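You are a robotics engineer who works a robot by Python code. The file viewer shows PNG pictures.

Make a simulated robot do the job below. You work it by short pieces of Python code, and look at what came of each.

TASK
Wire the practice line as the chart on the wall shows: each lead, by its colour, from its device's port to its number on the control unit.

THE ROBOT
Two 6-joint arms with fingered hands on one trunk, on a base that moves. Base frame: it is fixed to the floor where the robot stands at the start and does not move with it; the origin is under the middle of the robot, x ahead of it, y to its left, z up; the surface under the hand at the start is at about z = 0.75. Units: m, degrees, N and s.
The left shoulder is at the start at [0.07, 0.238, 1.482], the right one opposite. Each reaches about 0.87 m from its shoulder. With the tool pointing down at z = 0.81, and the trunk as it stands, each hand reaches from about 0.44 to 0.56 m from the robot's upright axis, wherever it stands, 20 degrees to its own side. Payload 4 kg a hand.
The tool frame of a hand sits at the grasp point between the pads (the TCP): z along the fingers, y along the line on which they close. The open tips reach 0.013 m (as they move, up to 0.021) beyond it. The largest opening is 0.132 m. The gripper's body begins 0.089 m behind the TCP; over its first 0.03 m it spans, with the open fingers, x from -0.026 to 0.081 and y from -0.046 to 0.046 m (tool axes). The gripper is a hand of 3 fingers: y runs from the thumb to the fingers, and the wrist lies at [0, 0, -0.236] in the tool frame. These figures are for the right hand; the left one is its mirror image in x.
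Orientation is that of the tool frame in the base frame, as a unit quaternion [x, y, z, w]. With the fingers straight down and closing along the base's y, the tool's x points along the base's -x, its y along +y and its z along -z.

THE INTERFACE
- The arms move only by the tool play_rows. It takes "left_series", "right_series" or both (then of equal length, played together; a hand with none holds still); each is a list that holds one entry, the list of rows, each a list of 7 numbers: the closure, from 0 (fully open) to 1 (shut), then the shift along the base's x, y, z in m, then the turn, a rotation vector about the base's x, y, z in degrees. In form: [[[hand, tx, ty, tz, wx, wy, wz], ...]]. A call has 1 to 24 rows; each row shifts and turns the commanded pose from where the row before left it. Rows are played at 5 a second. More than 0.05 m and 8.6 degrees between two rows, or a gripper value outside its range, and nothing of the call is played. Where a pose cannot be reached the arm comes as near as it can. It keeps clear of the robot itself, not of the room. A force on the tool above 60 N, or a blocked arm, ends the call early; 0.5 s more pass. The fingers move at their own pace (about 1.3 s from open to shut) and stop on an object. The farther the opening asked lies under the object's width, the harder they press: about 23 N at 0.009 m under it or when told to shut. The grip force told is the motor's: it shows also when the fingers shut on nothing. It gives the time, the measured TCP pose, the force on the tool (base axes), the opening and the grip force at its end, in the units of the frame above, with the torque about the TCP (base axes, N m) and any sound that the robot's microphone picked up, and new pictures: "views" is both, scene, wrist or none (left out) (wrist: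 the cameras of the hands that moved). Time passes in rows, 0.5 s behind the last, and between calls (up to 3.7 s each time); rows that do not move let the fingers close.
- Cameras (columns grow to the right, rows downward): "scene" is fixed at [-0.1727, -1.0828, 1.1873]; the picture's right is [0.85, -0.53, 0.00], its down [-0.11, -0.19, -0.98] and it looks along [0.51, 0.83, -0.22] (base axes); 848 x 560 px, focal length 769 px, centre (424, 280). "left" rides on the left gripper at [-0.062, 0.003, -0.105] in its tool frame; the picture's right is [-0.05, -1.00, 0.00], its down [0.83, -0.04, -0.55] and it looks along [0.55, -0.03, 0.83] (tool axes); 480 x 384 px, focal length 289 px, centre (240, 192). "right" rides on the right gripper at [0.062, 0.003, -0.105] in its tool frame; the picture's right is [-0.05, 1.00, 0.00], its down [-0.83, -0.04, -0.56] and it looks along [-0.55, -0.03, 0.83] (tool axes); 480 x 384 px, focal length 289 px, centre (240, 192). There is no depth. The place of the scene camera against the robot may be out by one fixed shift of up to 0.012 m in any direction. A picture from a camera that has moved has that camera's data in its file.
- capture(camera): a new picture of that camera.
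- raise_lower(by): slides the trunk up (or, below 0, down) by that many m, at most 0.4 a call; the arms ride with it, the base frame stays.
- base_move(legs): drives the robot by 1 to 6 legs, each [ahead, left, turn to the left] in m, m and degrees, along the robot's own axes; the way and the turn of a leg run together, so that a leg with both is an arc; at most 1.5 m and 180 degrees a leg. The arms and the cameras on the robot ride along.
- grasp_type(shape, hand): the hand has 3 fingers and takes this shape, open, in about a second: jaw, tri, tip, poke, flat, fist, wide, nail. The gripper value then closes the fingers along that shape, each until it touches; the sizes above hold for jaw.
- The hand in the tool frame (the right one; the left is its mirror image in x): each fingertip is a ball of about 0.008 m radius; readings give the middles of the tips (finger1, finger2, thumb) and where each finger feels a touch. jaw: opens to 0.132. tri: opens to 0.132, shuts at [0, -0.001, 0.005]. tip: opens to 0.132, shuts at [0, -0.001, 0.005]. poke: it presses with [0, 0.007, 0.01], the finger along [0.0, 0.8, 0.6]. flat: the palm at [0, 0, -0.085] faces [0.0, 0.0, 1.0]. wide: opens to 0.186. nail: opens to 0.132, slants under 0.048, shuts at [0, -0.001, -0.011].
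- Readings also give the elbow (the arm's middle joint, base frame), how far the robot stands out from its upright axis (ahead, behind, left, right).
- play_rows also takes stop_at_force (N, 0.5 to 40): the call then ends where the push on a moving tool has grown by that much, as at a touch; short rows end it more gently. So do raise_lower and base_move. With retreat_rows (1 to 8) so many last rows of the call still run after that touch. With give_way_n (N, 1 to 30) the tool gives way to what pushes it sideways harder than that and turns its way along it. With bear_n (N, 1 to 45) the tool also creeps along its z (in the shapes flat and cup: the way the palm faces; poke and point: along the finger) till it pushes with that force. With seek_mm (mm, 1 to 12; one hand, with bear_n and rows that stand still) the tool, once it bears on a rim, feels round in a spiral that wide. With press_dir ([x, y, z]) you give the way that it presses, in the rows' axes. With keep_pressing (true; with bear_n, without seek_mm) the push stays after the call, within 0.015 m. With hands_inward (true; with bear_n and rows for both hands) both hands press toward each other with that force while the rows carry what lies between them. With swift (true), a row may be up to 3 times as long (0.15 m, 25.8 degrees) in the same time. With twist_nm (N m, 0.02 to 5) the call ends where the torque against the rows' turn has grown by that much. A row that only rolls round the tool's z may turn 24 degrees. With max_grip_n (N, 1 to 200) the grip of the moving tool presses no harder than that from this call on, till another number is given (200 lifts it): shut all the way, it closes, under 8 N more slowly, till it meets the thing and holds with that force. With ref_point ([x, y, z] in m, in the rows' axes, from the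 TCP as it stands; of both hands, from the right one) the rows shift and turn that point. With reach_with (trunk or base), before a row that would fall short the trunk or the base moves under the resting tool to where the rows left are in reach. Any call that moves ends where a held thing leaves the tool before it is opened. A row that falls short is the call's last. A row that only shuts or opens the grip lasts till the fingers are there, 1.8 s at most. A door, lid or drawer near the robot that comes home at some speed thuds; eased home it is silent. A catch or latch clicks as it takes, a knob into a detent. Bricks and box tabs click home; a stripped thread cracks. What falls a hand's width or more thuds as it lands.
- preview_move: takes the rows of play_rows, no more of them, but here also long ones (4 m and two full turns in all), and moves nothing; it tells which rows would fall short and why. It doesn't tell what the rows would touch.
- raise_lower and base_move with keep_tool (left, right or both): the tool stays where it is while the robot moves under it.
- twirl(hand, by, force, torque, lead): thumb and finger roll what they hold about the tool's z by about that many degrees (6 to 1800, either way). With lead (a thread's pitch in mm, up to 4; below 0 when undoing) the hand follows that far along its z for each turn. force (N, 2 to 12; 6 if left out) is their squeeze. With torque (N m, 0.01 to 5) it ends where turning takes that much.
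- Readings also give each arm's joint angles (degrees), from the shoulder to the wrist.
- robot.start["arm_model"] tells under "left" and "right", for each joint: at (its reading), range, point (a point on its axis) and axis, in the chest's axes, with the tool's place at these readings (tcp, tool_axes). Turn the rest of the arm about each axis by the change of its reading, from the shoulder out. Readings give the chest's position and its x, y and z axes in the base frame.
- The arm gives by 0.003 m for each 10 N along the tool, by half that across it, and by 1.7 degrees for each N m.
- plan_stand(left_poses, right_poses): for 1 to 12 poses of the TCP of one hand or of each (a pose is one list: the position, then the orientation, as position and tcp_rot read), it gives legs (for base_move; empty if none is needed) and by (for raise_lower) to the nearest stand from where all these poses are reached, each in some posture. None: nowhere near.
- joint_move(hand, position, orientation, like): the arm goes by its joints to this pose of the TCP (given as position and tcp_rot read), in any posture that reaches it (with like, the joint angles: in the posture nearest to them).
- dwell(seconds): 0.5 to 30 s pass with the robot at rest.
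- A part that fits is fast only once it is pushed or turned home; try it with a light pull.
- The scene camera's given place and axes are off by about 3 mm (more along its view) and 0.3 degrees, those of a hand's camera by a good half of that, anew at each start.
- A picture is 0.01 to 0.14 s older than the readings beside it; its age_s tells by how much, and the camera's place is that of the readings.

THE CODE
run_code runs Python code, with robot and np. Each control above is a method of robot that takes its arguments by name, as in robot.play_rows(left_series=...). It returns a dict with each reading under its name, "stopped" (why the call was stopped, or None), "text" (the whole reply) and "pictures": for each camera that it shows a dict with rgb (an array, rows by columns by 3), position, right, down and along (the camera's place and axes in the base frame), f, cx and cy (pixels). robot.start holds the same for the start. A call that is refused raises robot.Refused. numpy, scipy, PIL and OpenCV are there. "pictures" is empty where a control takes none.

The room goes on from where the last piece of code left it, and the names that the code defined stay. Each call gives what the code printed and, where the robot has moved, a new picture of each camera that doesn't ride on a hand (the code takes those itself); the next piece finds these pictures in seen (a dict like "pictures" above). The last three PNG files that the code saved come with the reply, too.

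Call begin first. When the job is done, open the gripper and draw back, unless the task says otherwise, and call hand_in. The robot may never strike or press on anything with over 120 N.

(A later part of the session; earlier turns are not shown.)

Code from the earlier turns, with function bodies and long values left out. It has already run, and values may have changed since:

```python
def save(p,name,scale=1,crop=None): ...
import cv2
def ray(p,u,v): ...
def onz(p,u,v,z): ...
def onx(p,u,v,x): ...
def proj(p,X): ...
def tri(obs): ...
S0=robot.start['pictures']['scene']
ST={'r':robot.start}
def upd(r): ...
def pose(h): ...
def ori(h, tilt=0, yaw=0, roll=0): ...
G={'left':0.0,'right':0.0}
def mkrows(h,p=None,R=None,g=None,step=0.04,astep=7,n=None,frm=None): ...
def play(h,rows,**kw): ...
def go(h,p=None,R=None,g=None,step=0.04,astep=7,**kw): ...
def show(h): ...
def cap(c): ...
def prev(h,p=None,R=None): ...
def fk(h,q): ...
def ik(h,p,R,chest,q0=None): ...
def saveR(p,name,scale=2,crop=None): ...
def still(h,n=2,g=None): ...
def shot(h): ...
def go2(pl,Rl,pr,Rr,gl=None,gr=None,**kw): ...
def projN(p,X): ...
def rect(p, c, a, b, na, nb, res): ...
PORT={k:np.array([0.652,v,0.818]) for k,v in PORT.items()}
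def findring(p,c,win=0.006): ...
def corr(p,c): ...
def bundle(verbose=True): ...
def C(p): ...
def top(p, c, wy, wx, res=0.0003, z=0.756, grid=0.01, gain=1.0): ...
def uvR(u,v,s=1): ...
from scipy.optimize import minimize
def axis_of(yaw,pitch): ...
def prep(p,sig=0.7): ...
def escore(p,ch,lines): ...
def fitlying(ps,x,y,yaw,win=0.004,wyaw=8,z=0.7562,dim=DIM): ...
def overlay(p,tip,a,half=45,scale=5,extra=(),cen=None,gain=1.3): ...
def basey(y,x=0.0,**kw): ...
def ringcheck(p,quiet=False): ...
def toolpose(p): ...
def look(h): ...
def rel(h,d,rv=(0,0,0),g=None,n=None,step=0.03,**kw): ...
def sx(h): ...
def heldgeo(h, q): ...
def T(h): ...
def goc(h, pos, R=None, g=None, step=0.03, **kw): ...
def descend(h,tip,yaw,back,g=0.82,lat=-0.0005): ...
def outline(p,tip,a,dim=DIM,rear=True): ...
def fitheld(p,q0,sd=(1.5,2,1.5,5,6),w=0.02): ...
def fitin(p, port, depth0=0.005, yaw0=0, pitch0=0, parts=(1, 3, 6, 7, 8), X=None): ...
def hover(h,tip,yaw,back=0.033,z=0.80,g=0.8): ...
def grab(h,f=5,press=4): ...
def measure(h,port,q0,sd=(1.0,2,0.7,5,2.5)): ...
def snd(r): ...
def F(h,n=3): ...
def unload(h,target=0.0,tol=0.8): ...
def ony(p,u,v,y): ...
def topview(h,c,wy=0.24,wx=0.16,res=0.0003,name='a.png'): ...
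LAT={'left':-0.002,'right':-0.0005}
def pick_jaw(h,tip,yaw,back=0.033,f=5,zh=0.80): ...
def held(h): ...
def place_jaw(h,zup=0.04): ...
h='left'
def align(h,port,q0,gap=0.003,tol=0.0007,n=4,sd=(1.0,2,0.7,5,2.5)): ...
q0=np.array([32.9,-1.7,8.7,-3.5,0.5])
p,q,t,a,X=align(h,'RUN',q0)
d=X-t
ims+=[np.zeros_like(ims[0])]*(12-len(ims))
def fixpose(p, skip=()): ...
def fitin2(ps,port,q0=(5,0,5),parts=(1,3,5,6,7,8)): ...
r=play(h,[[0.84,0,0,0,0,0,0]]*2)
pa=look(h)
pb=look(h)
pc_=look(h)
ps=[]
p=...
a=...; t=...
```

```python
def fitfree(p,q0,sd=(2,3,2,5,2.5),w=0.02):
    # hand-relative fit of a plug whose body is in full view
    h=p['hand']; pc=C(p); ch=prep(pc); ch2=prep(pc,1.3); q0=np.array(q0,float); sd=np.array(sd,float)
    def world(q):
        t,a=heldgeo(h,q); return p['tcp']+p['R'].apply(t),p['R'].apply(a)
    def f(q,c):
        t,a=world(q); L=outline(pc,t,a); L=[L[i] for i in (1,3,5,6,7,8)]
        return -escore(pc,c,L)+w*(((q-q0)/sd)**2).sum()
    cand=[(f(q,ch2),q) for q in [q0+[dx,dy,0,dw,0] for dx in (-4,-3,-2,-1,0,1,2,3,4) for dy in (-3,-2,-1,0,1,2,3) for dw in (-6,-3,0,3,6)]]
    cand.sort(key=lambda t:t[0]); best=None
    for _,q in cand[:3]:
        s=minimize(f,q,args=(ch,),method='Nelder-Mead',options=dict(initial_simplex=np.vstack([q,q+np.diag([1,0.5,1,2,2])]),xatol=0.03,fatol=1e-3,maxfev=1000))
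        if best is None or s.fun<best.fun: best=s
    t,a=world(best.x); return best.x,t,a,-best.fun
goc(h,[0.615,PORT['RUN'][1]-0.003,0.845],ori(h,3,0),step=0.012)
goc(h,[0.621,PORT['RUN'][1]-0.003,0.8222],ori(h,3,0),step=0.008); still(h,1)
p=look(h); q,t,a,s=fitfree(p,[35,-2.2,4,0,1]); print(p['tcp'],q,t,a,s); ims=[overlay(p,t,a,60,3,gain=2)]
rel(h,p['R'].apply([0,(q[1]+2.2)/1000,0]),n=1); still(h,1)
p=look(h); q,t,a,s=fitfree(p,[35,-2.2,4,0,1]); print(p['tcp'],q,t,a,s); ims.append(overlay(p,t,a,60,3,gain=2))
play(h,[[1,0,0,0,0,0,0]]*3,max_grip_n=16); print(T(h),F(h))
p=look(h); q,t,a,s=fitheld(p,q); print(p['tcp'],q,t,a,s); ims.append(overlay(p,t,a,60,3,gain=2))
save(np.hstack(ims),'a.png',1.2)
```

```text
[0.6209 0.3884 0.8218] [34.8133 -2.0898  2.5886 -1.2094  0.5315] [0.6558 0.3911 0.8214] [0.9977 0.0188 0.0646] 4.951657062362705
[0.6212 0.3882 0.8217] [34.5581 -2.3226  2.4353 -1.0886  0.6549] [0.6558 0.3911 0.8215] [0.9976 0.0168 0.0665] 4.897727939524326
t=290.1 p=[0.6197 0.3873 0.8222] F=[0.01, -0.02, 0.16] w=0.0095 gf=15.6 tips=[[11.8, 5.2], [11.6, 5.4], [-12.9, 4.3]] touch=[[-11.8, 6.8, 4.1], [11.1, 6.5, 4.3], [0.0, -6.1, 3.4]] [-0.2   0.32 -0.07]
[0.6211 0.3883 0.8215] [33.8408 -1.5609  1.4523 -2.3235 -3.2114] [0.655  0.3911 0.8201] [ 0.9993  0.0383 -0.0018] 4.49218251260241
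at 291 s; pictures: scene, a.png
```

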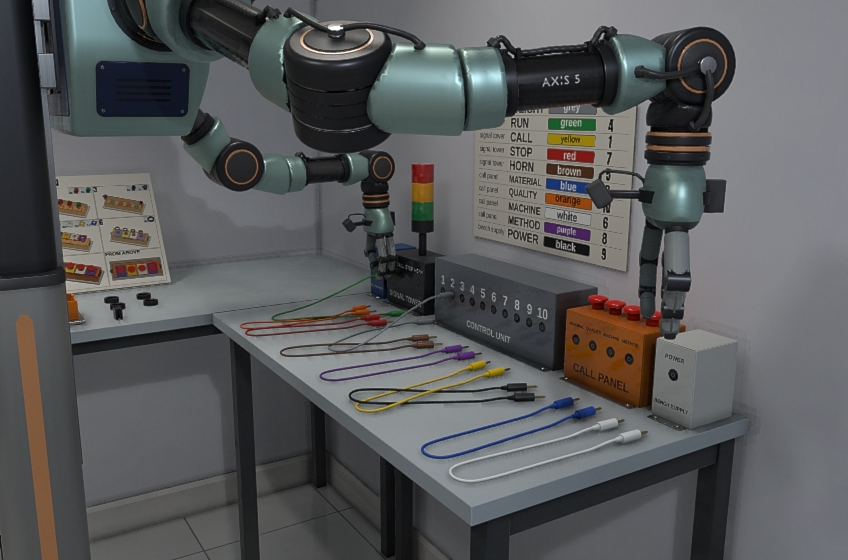

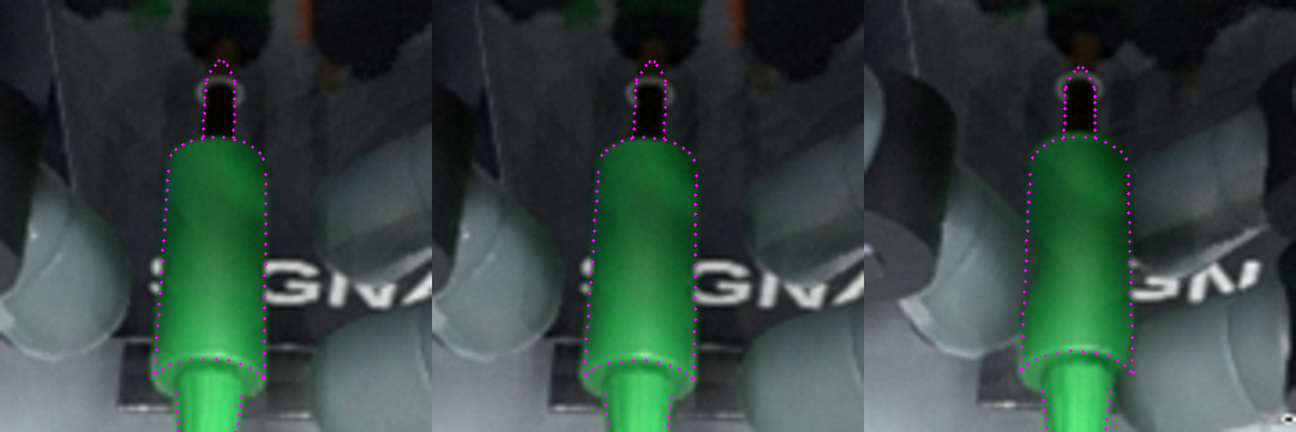

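```python
def push(h,fmax,xmax,step=0.002,n=14,verbose=True):
    heard=[]
    f=F(h,2)
    for i in range(n):
        d=[step,np.clip(f[1]*0.0005,-0.001,0.001),np.clip(f[2]*0.0005,-0.001,0.001)]
        r=play(h,[[G[h],*map(float,d),0,0,0]]+[[G[h],0,0,0,0,0,0]]*3); heard+=snd(r)
        f=np.array(r[h+'_mean force']); x=r[h+'_position'][0]
        if verbose: print('   push',f,round(x,4),r[h+'_gripper_force'],snd(r))
        if r['stopped'] or f[0]<-fmax or x>xmax or any('snap' in s for s in heard): break
    return heard,f,x
p=look(h); rv=(ori(h,0,-1.5)*p['R'].inv()).as_rotvec(degrees=True)
rel(h,[0,0,0],rv,n=2,ref_point=[0.029,0,-0.0015]); print(F(h))
push(h,9,0.6288); print(T(h))
print(unload(h)); play(h,[[0.85,0,0,0,0,0,0]]*2)
rel(h,[-0.007,0,0],n=2); still(h,1)
p=look(h); q,t,a,s=fitfree(p,[41,-2.2,3,0,1]); print(p['tcp'],q,t,a,s); ims=[overlay(p,t,a,60,3,gain=2)]
save(np.hstack(ims),'a.png',1.2)
```

```text
[-0.85  0.29  0.1 ]
   push [-2.51 -0.22 -0.32] 0.6212 16.1 []
   push [-3.03  0.56 -0.3 ] 0.6237 15.6 []
   push [-3.    0.62 -0.18] 0.6261 16.6 []
   push [-3.62 -0.13 -0.09] 0.626 16.0 []
   push [-6.09 -0.22  0.18] 0.6269 15.9 []
   push [-8.47 -0.28 -0.08] 0.6289 15.8 []
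t=298.2 p=[0.6289 0.3895 0.824 ] F=[-8.47, -0.28, -0.08] w=0.0089 gf=15.8 tips=[[11.8, 5.2], [11.3, 4.9], [-12.9, 4.3]] touch=[[-12.3, 6.9, 3.9], [11.5, 5.5, 3.5], [0.0, -6.7, 3.0]]
[ 0.22 -0.35 -0.02]
[0.6207 0.3873 0.8238] [41.4985 -2.8401  1.7051 -1.1532 -0.5549] [0.6623 0.3897 0.8219] [ 1.    -0.006 -0.007] 4.815109649744947
at 303 s; pictures: scene, a.png
```

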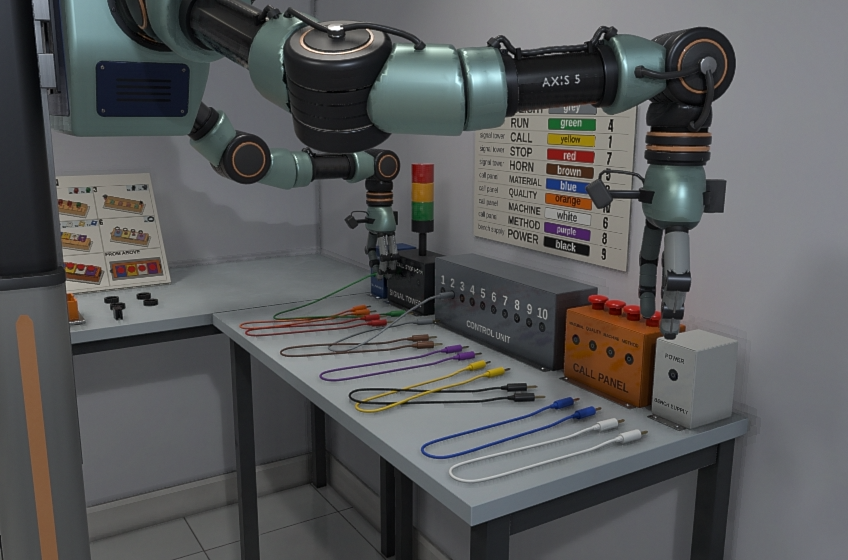

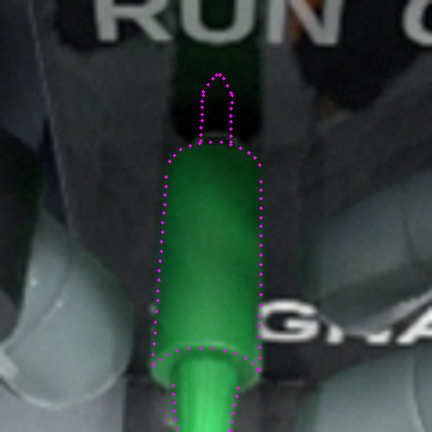

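```python
rel(h,[0.0005,0.0005,0.0007],n=1)
play(h,[[1,0,0,0,0,0,0]]*3,max_grip_n=20); print(T(h),F(h))
heard,f,x=push(h,20,0.6305); print(T(h))
if any('snap' in s for s in heard):
    rel(h,[0.003,0,0],n=2); print(F(h),look(h)['tcp'])
p=look(h); q,t,a,s=fitheld(p,[41,-2.2,3,0,0]); save(overlay(p,t,a,60,4,gain=2),'a.png')
```

```text
t=305.0 p=[0.6201 0.389  0.8262] F=[-0.07, -0.39, 0.22] w=0.0095 gf=13.9 tips=[[7.8, 5.0], [10.6, 4.9], [-13.9, 3.2]] touch=[[-9.9, 3.8, 6.6], [11.2, 4.9, 7.5], [0.1, -8.2, 6.6]] [-0.56 -0.54  0.63]
   push [-3.23 -0.32  1.21] 0.6202 20.6 []
   push [-7.52 -0.68  1.34] 0.6206 20.2 []
   push [-9.66 -0.03  1.55] 0.6218 12.5 []
   push [-10.41  -0.45   1.15] 0.6249 17.9 []
   push [-12.23  -0.6    0.7 ] 0.6247 20.4 []
   push [-9.22 -0.34  0.28] 0.6276 12.4 ['heard: snap']
t=314.2 p=[0.6276 0.3879 0.8279] F=[-9.22, -0.34, 0.28] w=0.0054 gf=12.4 tips=[[7.8, 5.0], [10.7, 5.5], [-12.6, 4.1]] touch=[[-7.4, 4.1, 6.6], [11.0, 4.6, 6.4], [0.2, -6.1, 6.3]]
[-15.27  -0.74   2.56] [0.6276 0.3889 0.8284]
at 316 s; pictures: scene, a.png
```

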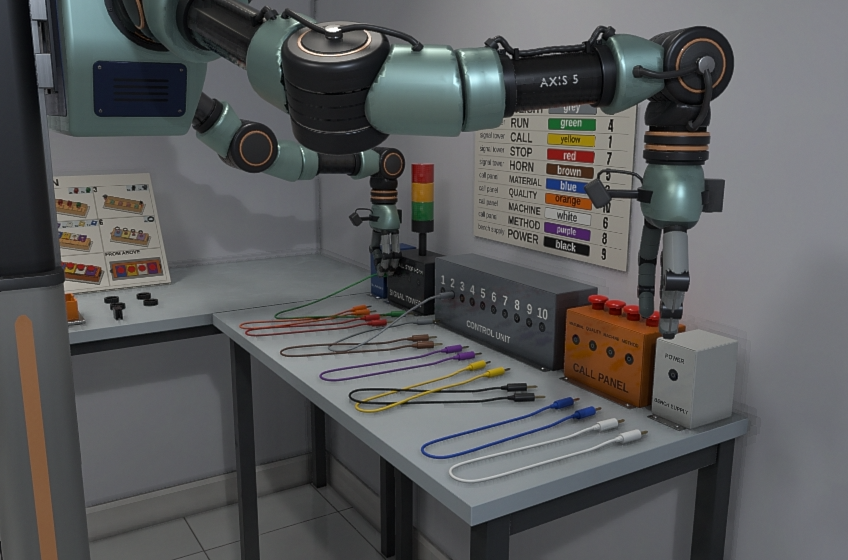

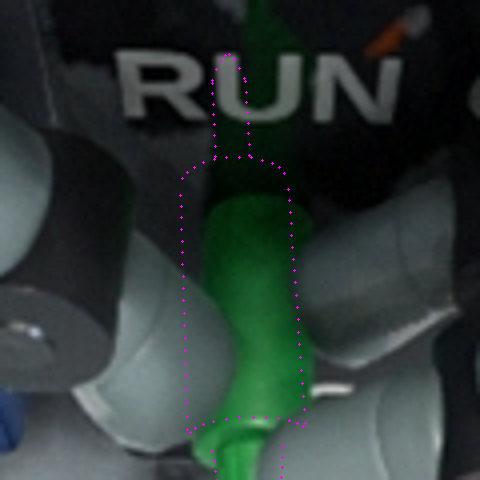

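```python
def release(h,g=0.85):
    unload(h,0,1.2); play(h,[[g,0,0,0,0,0,0]]*2)
    rel(h,[-0.003,0,0.025],n=4); rel(h,[-0.03,0,0.025],n=2)
release(h)
goc(h,[0.55,0.38,0.865],ori(h),g=0.6); still(h,1)
p=look(h); saveR(p,'l.png',1.5)
basey(0.0)
goc(h,[0.55,0.225,0.85],ori(h,-10),g=0.3); still(h,1)
p=topview(h,[0.56,0.22],0.24,0.18,0.00025)
```

```text
base [-0.0027, -0.0014, 0.0] None
at 334 s; pictures: scene, l.png, a.png
```

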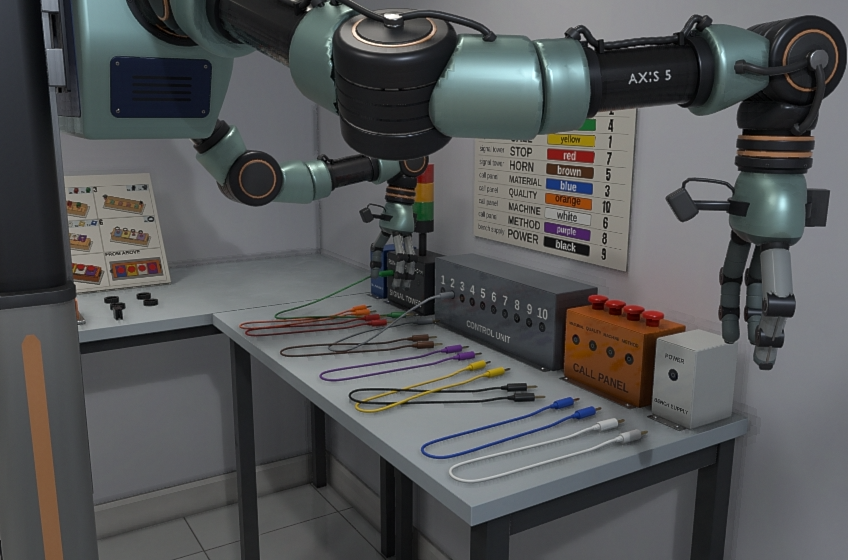

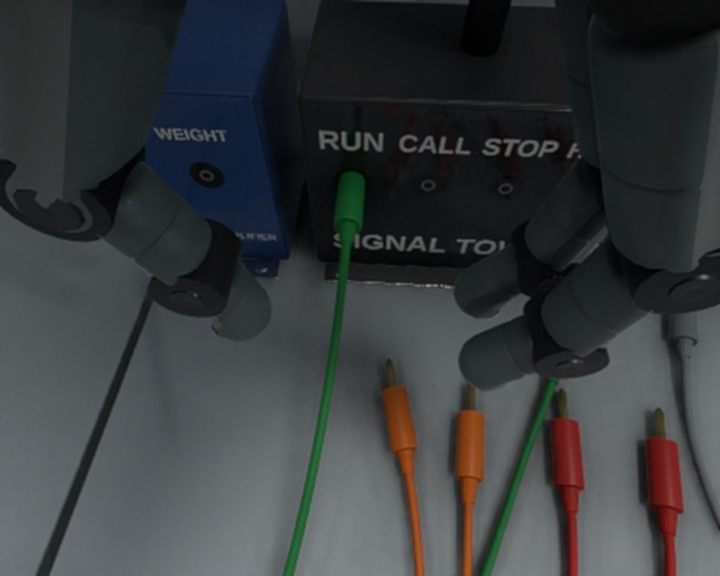

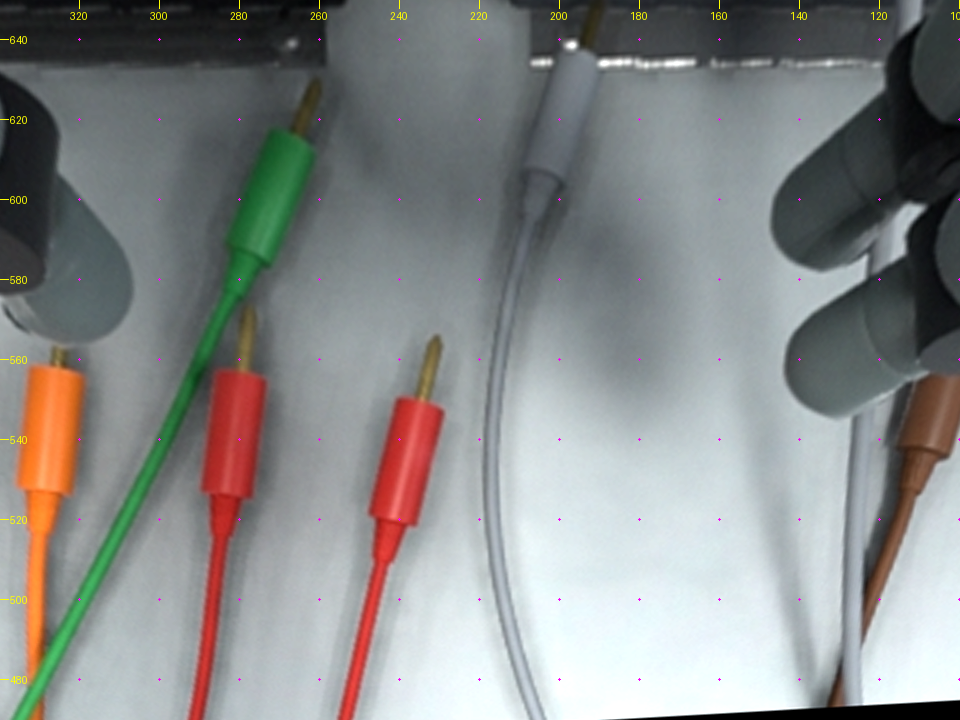

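```python
def touchdown(h,x,y,yaw,g,zh=0.83):
    goc(h,[x,y,zh],ori(h,0,yaw),g=g); still(h,1)
    goc(h,[x,y,0.772],ori(h,0,yaw),step=0.008,stop_at_force=4); still(h,1)
    goc(h,[x,y,0.768],n=1)
    return rel(h,[0,0,-0.010],n=12,stop_at_force=2.0)
touchdown(h,0.587,0.2075,-14,0.87); print(T(h)); p1=look(h)
play(h,[[1,0,0,0,0,0,0]]*3,max_grip_n=4); print(T(h)); p2=look(h)
rel(h,[0,0,0.002],n=1); rel(h,[-0.013,0.017,0],n=5); print(T(h)); p3=look(h)
play(h,[[0.87,0,0,0,0,0,0]]*2); rel(h,[0,0.003,0.045],n=4); still(h,1)
save(np.hstack([np.clip(p['rgb'][::-1,::-1][90:300,140:340]*1.8,0,255).astype(np.uint8) for p in (p1,p2,p3)]),'l.png',2.2)
p=topview(h,[0.59,0.22],0.16,0.12,0.00025)
```

```text
STOPPED stopped in row 8 (left hand): the force on the tool changed by as much as was asked; the commanded pose now lies on the row's line, as far along as the tool got
t=341.7 p=[0.5875 0.2085 0.7641] F=[-0.2, 0.2, 0.2] w=0.0171 gf=0.0 tips=[[15.8, 4.6], [15.9, 4.8], [-17.8, 4.3]] touch=[None, None, [-0.0035, -0.0203, 0.015]]
t=343.3 p=[0.5864 0.2079 0.7658] F=[-0.21, 0.29, 1.5] w=0.0001 gf=3.7 tips=[[7.7, 6.5], [8.3, 6.1], [-7.6, 4.7]] touch=[None, [0.0119, 0.0038, 0.0084], [-0.001, -0.0101, 0.0152]]
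t=345.8 p=[0.5738 0.2249 0.7674] F=[0.8, -0.4, 0.6] w=0.0001 gf=2.8 tips=[[7.7, 6.5], [7.9, 6.4], [-7.2, 5.4]] touch=[None, [0.012, 0.0025, 0.0067], None]
at 349 s; pictures: scene, l.png, a.png
```

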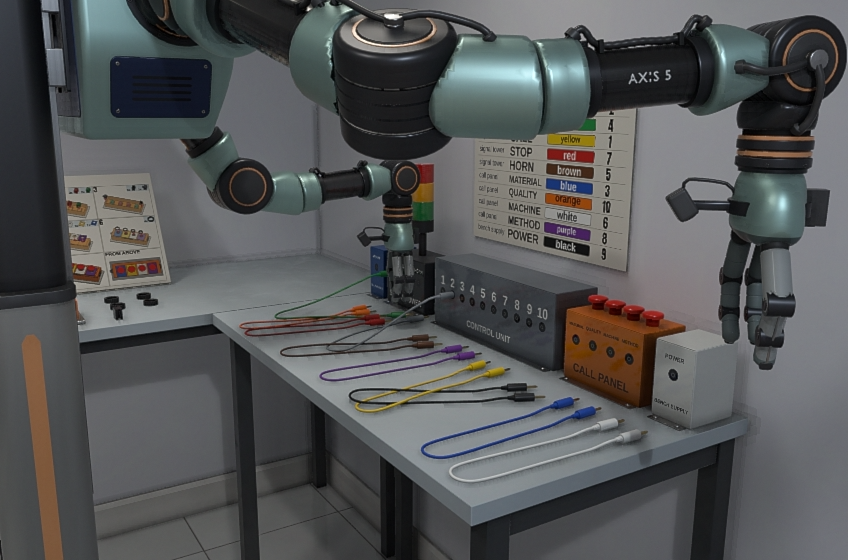

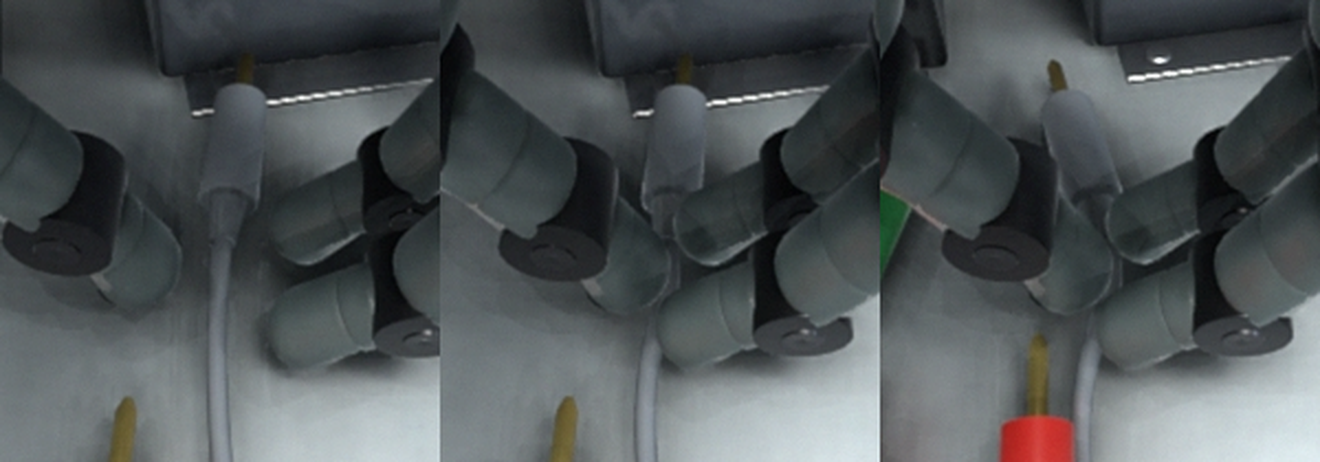

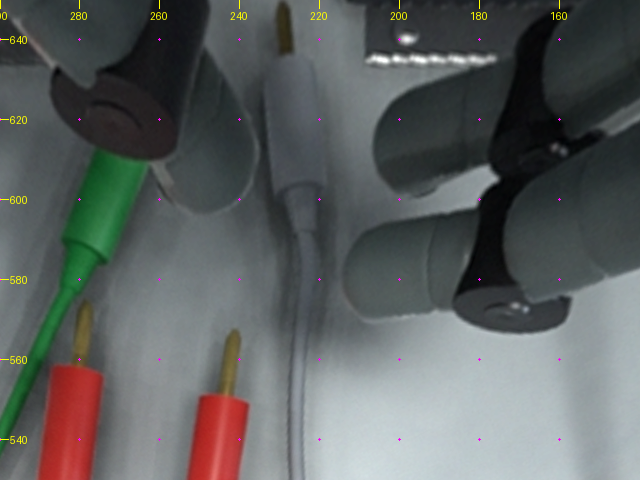

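```python
for n,(u,v) in dict(board=(172,289),boardtop=(150,174),blk=(150,303),blk2=(143,297),blk3=(118,315),edge=(90,330),edge2=(212,313),far=(320,255)).items(): print(n,onz(S0,u,v,0.75))
goc(h,[0.54,0.26,0.87],ori(h),g=0.8)
basey(0.15)
goc(h,[0.46,0.58,0.90],ori(h,-10,20),g=0.0); still(h,1); show(h); print(ST['r']['left_elbow'],ST['r']['stands out'])
p=look(h); saveR(p,'l.png',1.5)
```

```text
board [0.2689 0.818  0.75  ]
boardtop [0.9963 4.3316 0.75  ]
blk [0.1907 0.7024 0.75  ]
blk2 [0.1897 0.7703 0.75  ]
blk3 [0.1078 0.6306 0.75  ]
edge [0.0374 0.539  0.75  ]
edge2 [0.2856 0.5404 0.75  ]
far [0.7655 1.0394 0.75  ]
base [0.0052, 0.1486, -0.3] None
left p [0.4583 0.5809 0.8991] F [0.5, 0.6, -0.1] T [-0.01, 0.0, 0.03] w 0.1313 gf 0.1 J [18.1, 34.9, 0.0, 86.9, 37.9, -114.5, -70.5]
[0.1836, 0.5703, 1.0714] [0.535, 0.235, 0.517, 0.742]
at 354 s; pictures: scene, l.png
```

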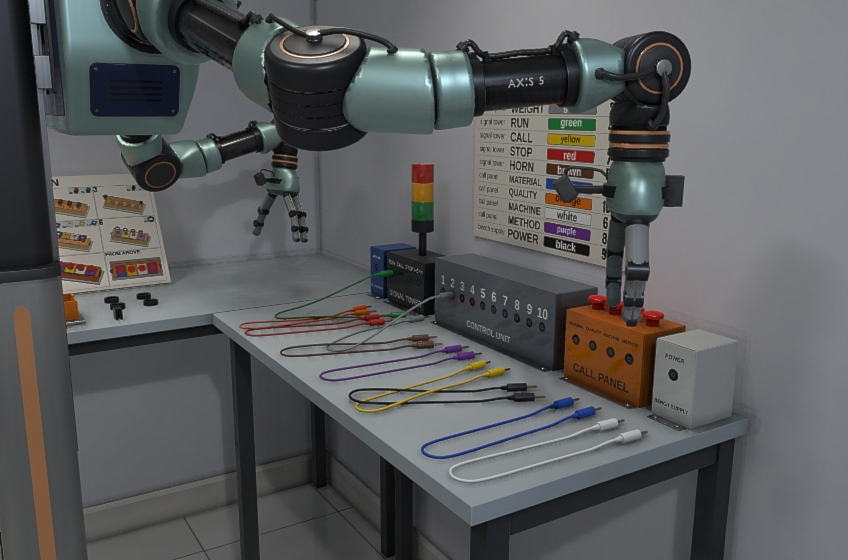

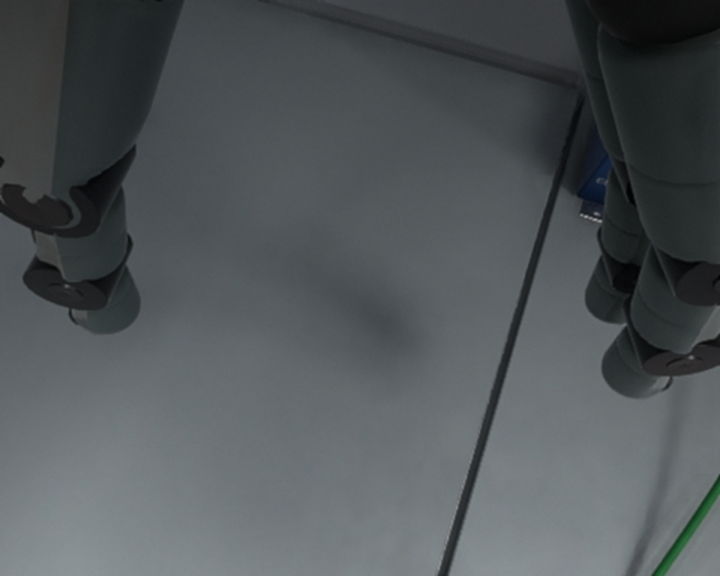

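```python
def descend(h,tip,yaw,back,g=0.82,lat=-0.0005):
    c=tip-axis_of(yaw,0)*back
    r=goc(h,[c[0],c[1],0.773],ori(h,0,yaw),g=g,step=0.008,stop_at_force=3); still(h,1)
    if r['stopped']: print(T(h)); raise RuntimeError('touch on the way down')
    p=look(h); t2,y2,s=fitlying([p],*tip[:2],yaw,win=0.004,wyaw=4)
    e=p['R'].inv().apply(t2-axis_of(y2,0)*back-p['tcp']); e[2]=0; e[1]-=lat
    rv=(ori(h,0,y2)*p['R'].inv()).as_rotvec(degrees=True)
    print('fit',t2,round(y2,1),round(s,2),'corr',np.round(e[:2]*1000,1))
    IMS.append(overlay(p,t2,axis_of(y2,0),75,2.4,gain=GAIN[h]))
    rel(h,p['R'].apply(e)+[0,0,0.768-p['tcp'][2]],rv,n=2)
    r=quiet(rel,h,[0,0,-0.010],n=12,stop_at_force=2.0)
    z=r[h+'_position'][2]
    if z>0.7668: print('HIGH touch',z,T(h))
    return t2,y2
import io,contextlib
def quiet(f,*a,**k):
    with contextlib.redirect_stdout(io.StringIO()): return f(*a,**k)
IMS=[]; GAIN={'left':1.8,'right':1.3}
def flush(name='a.png',cols=4):
    if not IMS: return
    ims=[cv2.resize(np.ascontiguousarray(i),(360,360)) for i in IMS]; cols=min(cols,len(ims))
    ims+=[np.zeros_like(ims[0])]*(-len(ims)%cols)
    save(np.vstack([np.hstack(ims[i:i+cols]) for i in range(0,len(ims),cols)]),name); IMS.clear()
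Q={}
def pick_jaw(h,tip,yaw,back=0.033,f=5,zh=0.83):
    p,tip,yaw=hover(h,tip,yaw,back,z=zh,g=0.78)
    tip,yaw=descend(h,tip,yaw,back,lat=LAT[h])
    quiet(grab,h,f,2)
    rel(h,[0,0,0.010],n=3); still(h,1)
    p=look(h); q,t,a,s=fitheld(p,[back*1000,LAT[h]*1000,8.6,-1.5,0],sd=(1.5,2,0.7,5,2.5)); Q[h]=q
    IMS.append(overlay(p,t,a,75,2.4,gain=GAIN[h])); print('held',held(h),np.round(q,1),round(s,2),T(h))
    return tip,yaw
def place_jaw(h,zup=0.05):
    p=look(h); rel(h,[0,0,0.769-p['tcp'][2]],step=0.012)
    quiet(rel,h,[0,0,-0.008],n=8,stop_at_force=1.5)
    play(h,[[0.83,0,0,0,0,0,0]]*2); rel(h,[0,0,zup],step=0.015)
def scenezoom(box=(200,240,520,400),sc=3.5,name='s.png'): save(cap('scene'),name,sc,box)
goc(h,[0.53,0.38,0.88],ori(h,0,10),g=0.78)
pick_jaw(h,[0.586,0.371,0.756],15)
flush(); scenezoom()
```

```text
hover fit [0.5843 0.3659 0.7562] 10.2 6.06
fit [0.5856 0.3671 0.7562] 10.3 5.5 corr [3.2 0.6]
held True [33.1 -1.5  8.3 -1.6  0.5] 5.11 t=368.5 p=[0.5525 0.3593 0.7743] F=[0.25, -0.62, 0.1] w=0.0055 gf=5.3 tips=[[11.9, 5.9], [12.1, 6.3], [-12.2, 4.0]] touch=[[-12.5, 6.3, 7.9], [10.5, 5.9, 8.0], [0.8, -5.2, 7.2]]
at 369 s; pictures: scene, a.png, s.png
```

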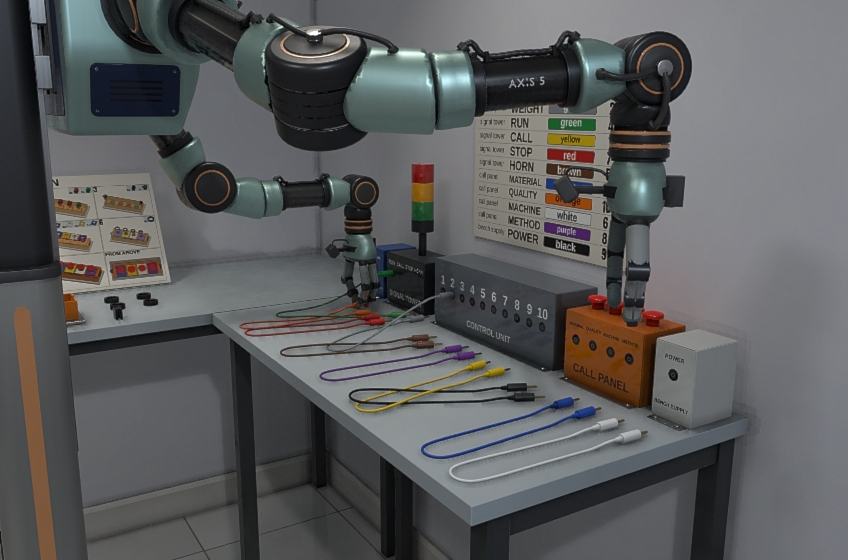

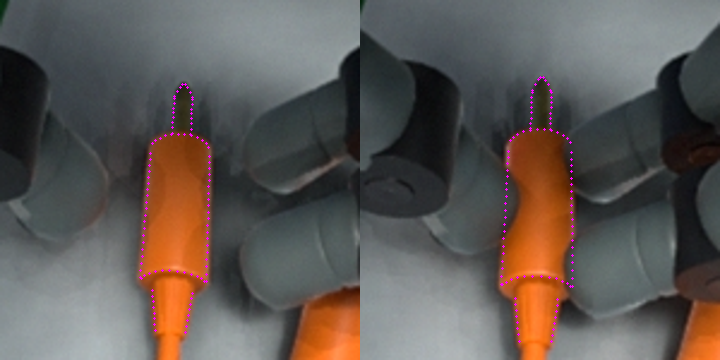

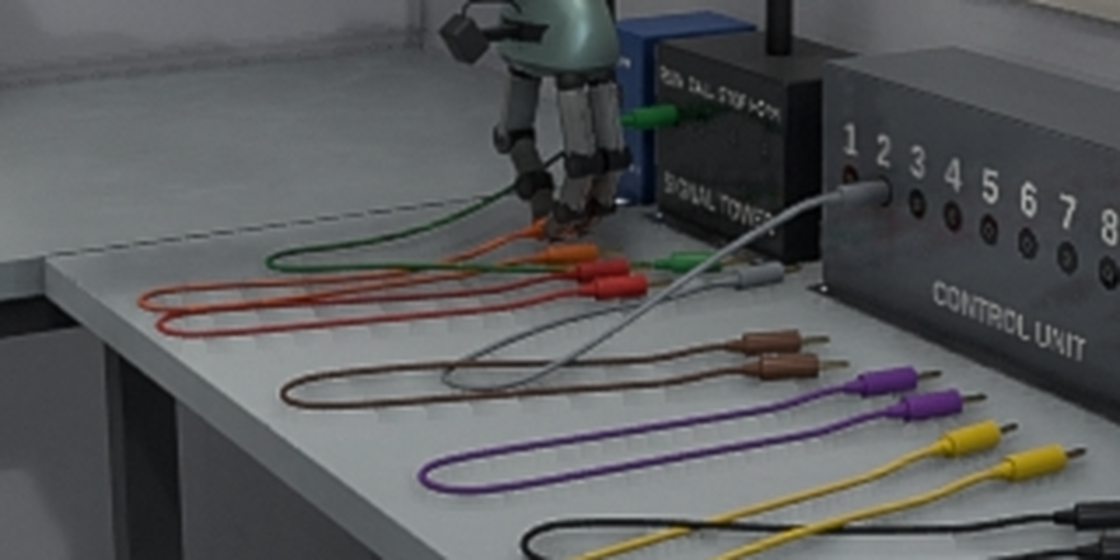

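```python
def carry(h,pts,yaw=None,step=0.012,box=(170,230,490,380),shots=True):
    fr=[]
    for P in pts:
        yw=P[3] if len(P)>3 else yaw
        r=goc(h,P[:3],None if yw is None else ori(h,0,yw),step=step)
        if shots: fr.append(cap('scene')['rgb'][box[1]:box[3],box[0]:box[2]])
        if r['stopped'] or not held(h): print('carry ended',P,T(h)); break
    if shots:
        fr+=[np.zeros_like(fr[0])]*(len(fr)%2)
        save(np.vstack([np.hstack(fr[i:i+2]) for i in range(0,len(fr),2)]),'s.png',2.2)
    return held(h)
carry(h,[(0.56,0.355,0.865,10),(0.565,0.46,0.865,15),(0.565,0.56,0.85,20),(0.565,0.60,0.79,20)]); print(T(h))
```

```text
t=377.6 p=[0.5638 0.5982 0.7911] F=[0.0, -1.3, -0.2] w=0.0058 gf=5.1 tips=[[11.9, 5.9], [11.1, 5.3], [-12.2, 4.0]] touch=[[-11.9, 6.1, 7.9], [9.7, 5.4, 8.1], [-0.3, -5.2, 7.3]]
at 378 s; pictures: scene, s.png
```

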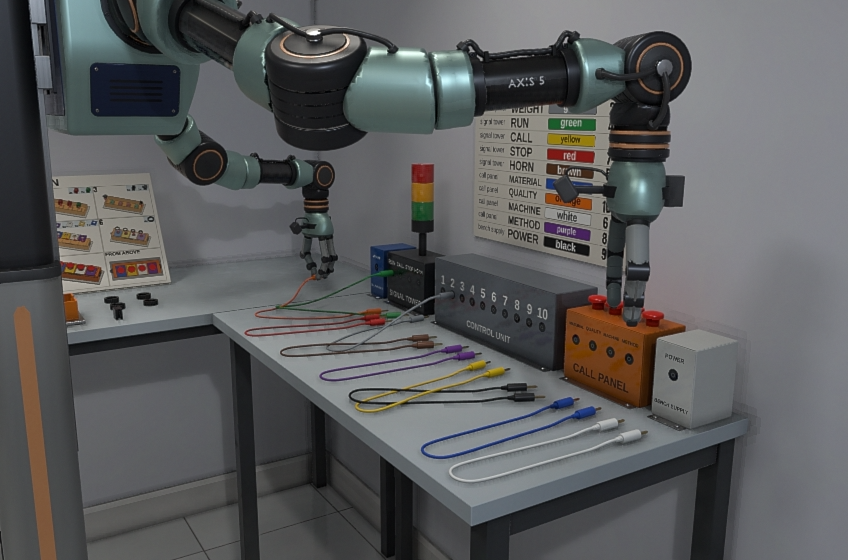

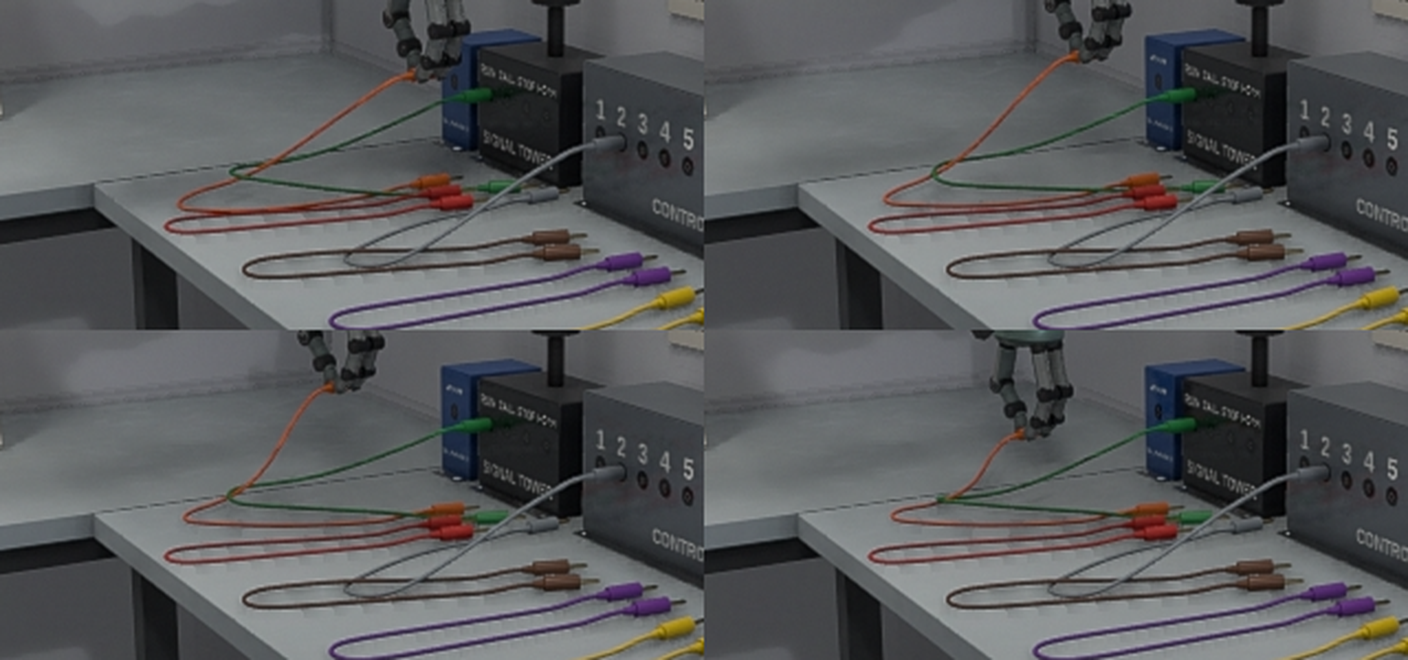

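```python
place_jaw(h)
goc(h,[0.53,0.55,0.875],ori(h,0,0),g=0.3)
goc(h,[0.50,0.36,0.875],ori(h,-15,0),g=0.1); still(h,1)
p=topview(h,[0.53,0.33],0.3,0.22,0.0003); scenezoom((200,260,460,370),4.5)
```

```text
at 387 s; pictures: scene, a.png, s.png
```

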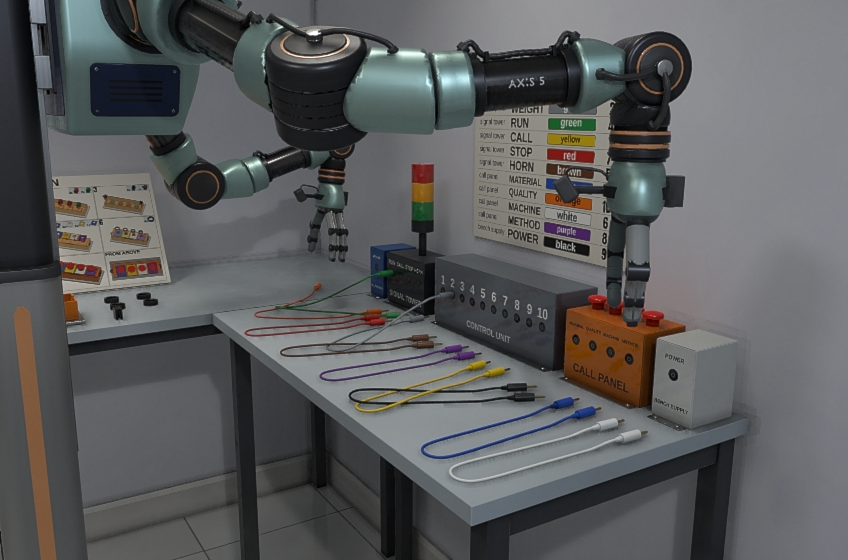

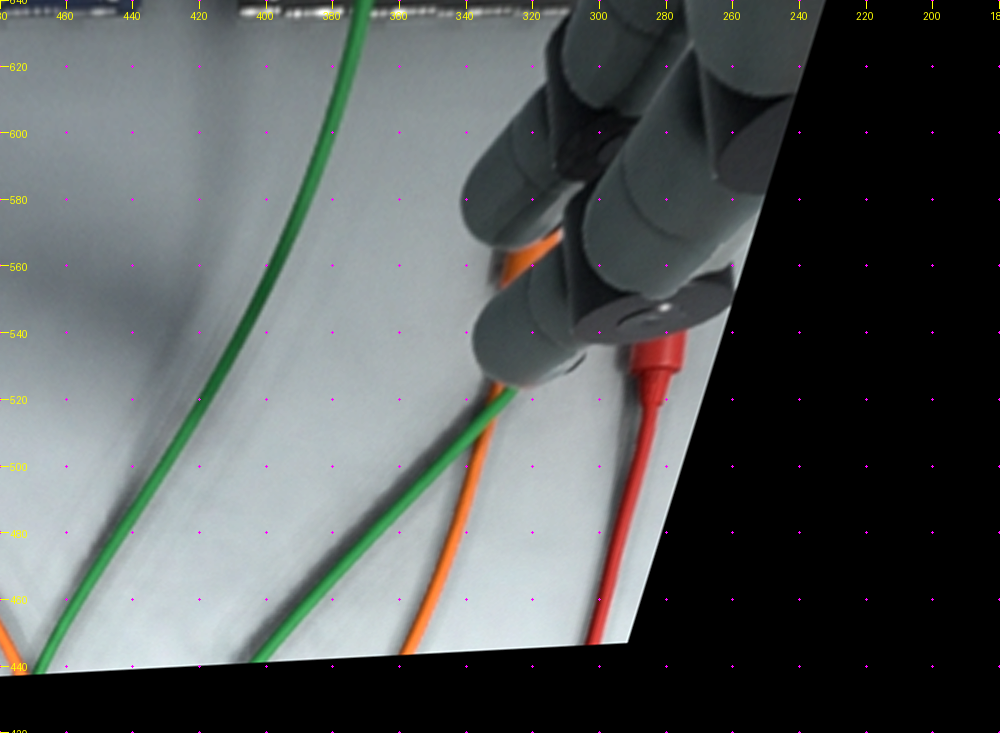

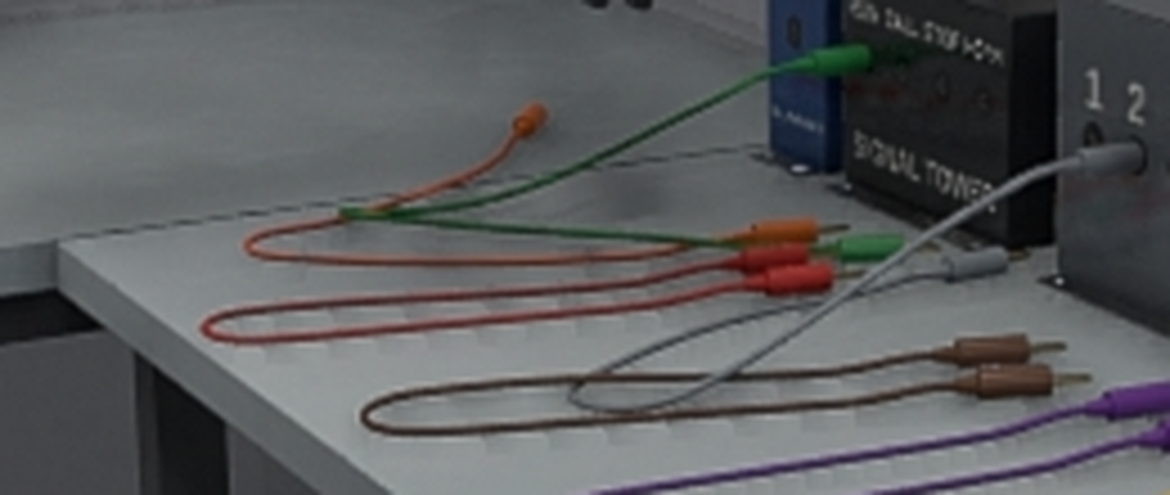

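```python
goc(h,[0.52,0.325,0.84],ori(h,0,0),g=0.45); still(h,1)
p=topview(h,[0.56,0.30],0.2,0.16,0.0002)
```

```text
at 388 s; pictures: scene, a.png
```

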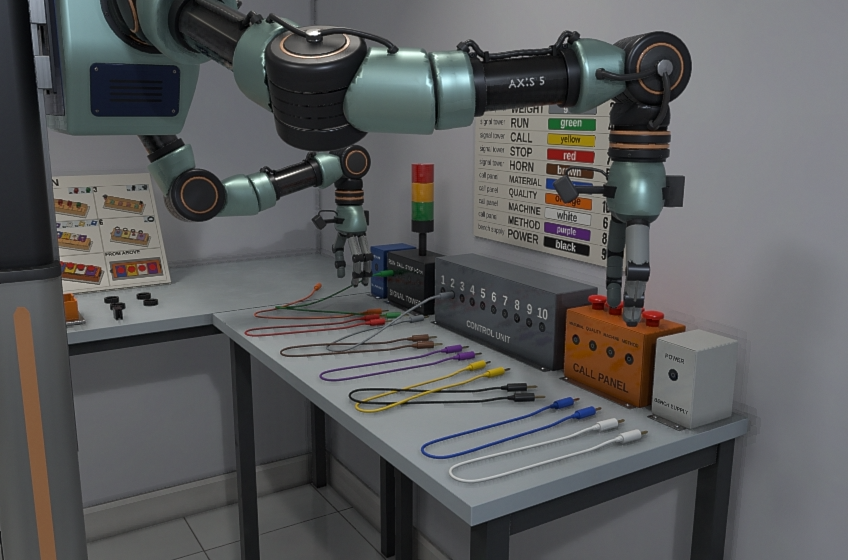

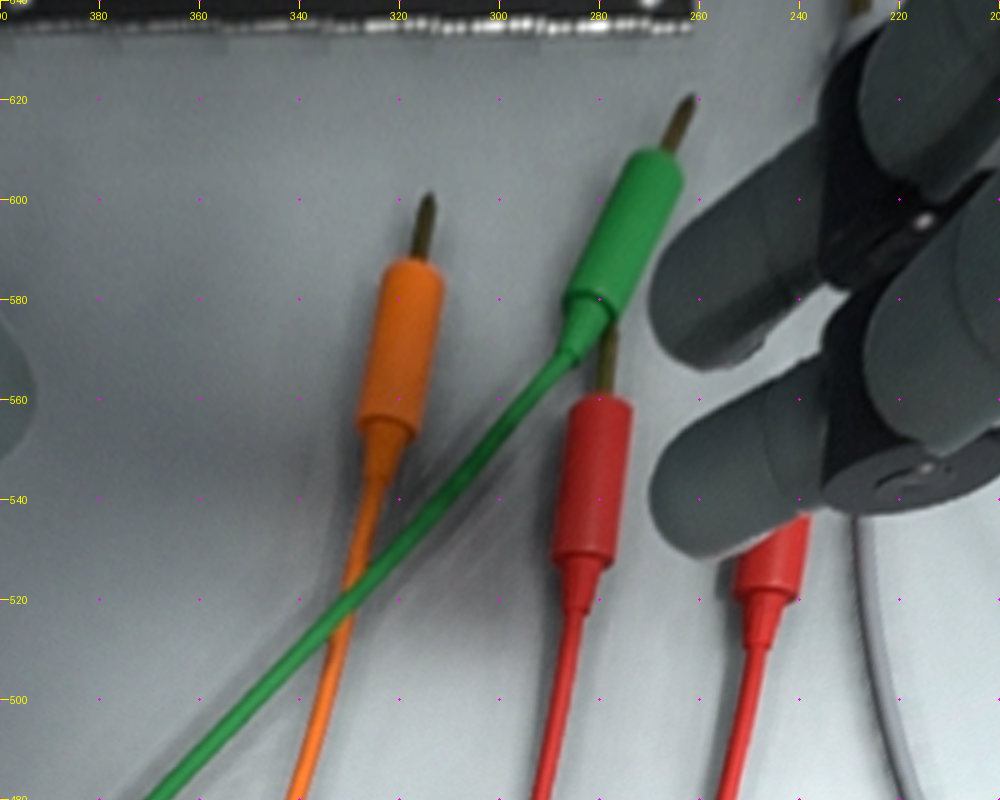

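```python
def pick_slide(h,tip,yaw,slide=0.015,back=0.033,f=5,zh=0.83,g=0.83):
    p,tip,yaw=hover(h,tip,yaw,back-slide,z=zh,g=0.78)
    tip,yaw=descend(h,tip,yaw,back-slide,g=g,lat=LAT[h])
    a=axis_of(yaw,0); rel(h,[0,0,0.0008],n=1); rel(h,-a*(slide+0.003),step=0.004); rel(h,a*0.003,n=1)
    p=look(h); t2,y2,s=fitlying([p],*tip[:2],yaw,win=0.004,wyaw=4)
    e=p['R'].inv().apply(t2-axis_of(y2,0)*back-p['tcp']); e[2]=0; e[1]-=LAT[h]; print('after slide',np.round(e*1000,1),round(y2-yaw,1))
    IMS.append(overlay(p,t2,axis_of(y2,0),75,2.4,gain=GAIN[h]))
    rel(h,p['R'].apply(e),[0,0,y2-yaw],n=1); quiet(rel,h,[0,0,-0.005],n=6,stop_at_force=2.0)
    quiet(grab,h,f,2)
    rel(h,[0,0,0.010],n=3); still(h,1)
    p=look(h); q,t,a,s=fitheld(p,[back*1000,LAT[h]*1000,8.6,-1.5,0],sd=(1.5,2,0.7,5,2.5)); Q[h]=q
    IMS.append(overlay(p,t,a,75,2.4,gain=GAIN[h])); print('held',held(h),np.round(q,1),round(s,2),T(h))
pick_slide(h,[0.601,0.3135,0.756],-10)
flush()
if held(h): carry(h,[(0.565,0.33,0.83,-5),(0.565,0.36,0.87,0),(0.575,0.46,0.87,0),(0.575,0.55,0.85,0)]); print(T(h))
```

```text
hover fit [0.5997 0.3138 0.7562] -10.5 6.07
fit [0.5998 0.3128 0.7562] -10.6 5.9 corr [-0.1  1.7]
after slide [1.1 4.9 0. ] -6.3
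STOPPED stopped in row 1 (left hand): the held thing left the tool; the commanded pose is now the measured one
held False [29.1 -0.9  9.3  3.2  2.1] 3.92 t=404.0 p=[0.5664 0.3135 0.7739] F=[-0.12, -0.45, 0.15] w=0.0001 gf=5.0 tips=[[7.0, 4.6], [6.1, 4.9], [-5.0, 4.0]] touch=None
at 404 s; pictures: scene, a.png
```

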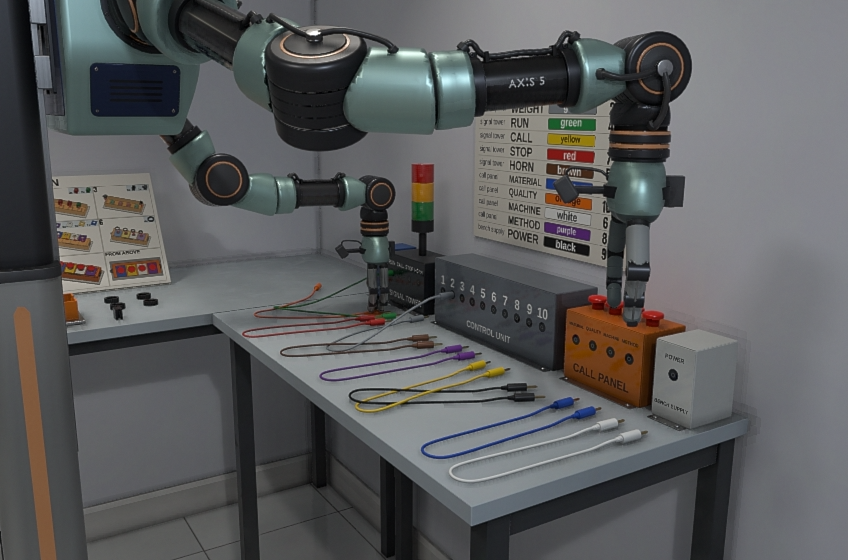

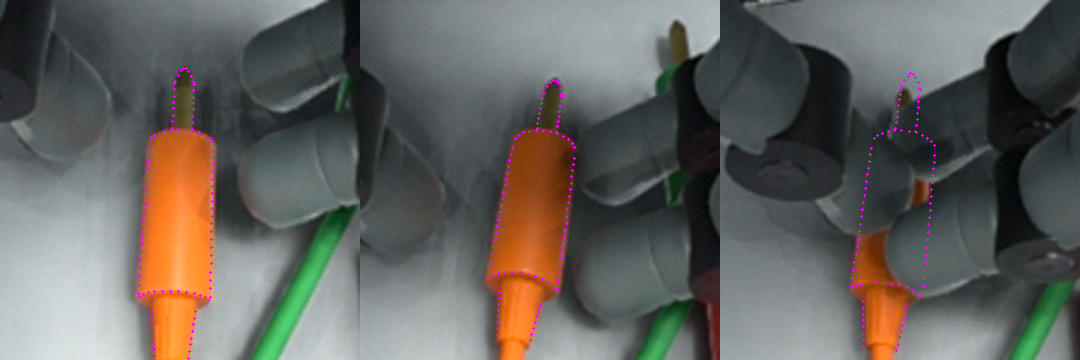

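```python
play(h,[[0.8,0,0,0.004,0,0,0]]*2); goc(h,[0.53,0.32,0.83],ori(h,0,0),g=0.5); still(h,1)
p=topview(h,[0.56,0.30],0.2,0.16,0.0002)
```

```text
at 407 s; pictures: scene, a.png
```

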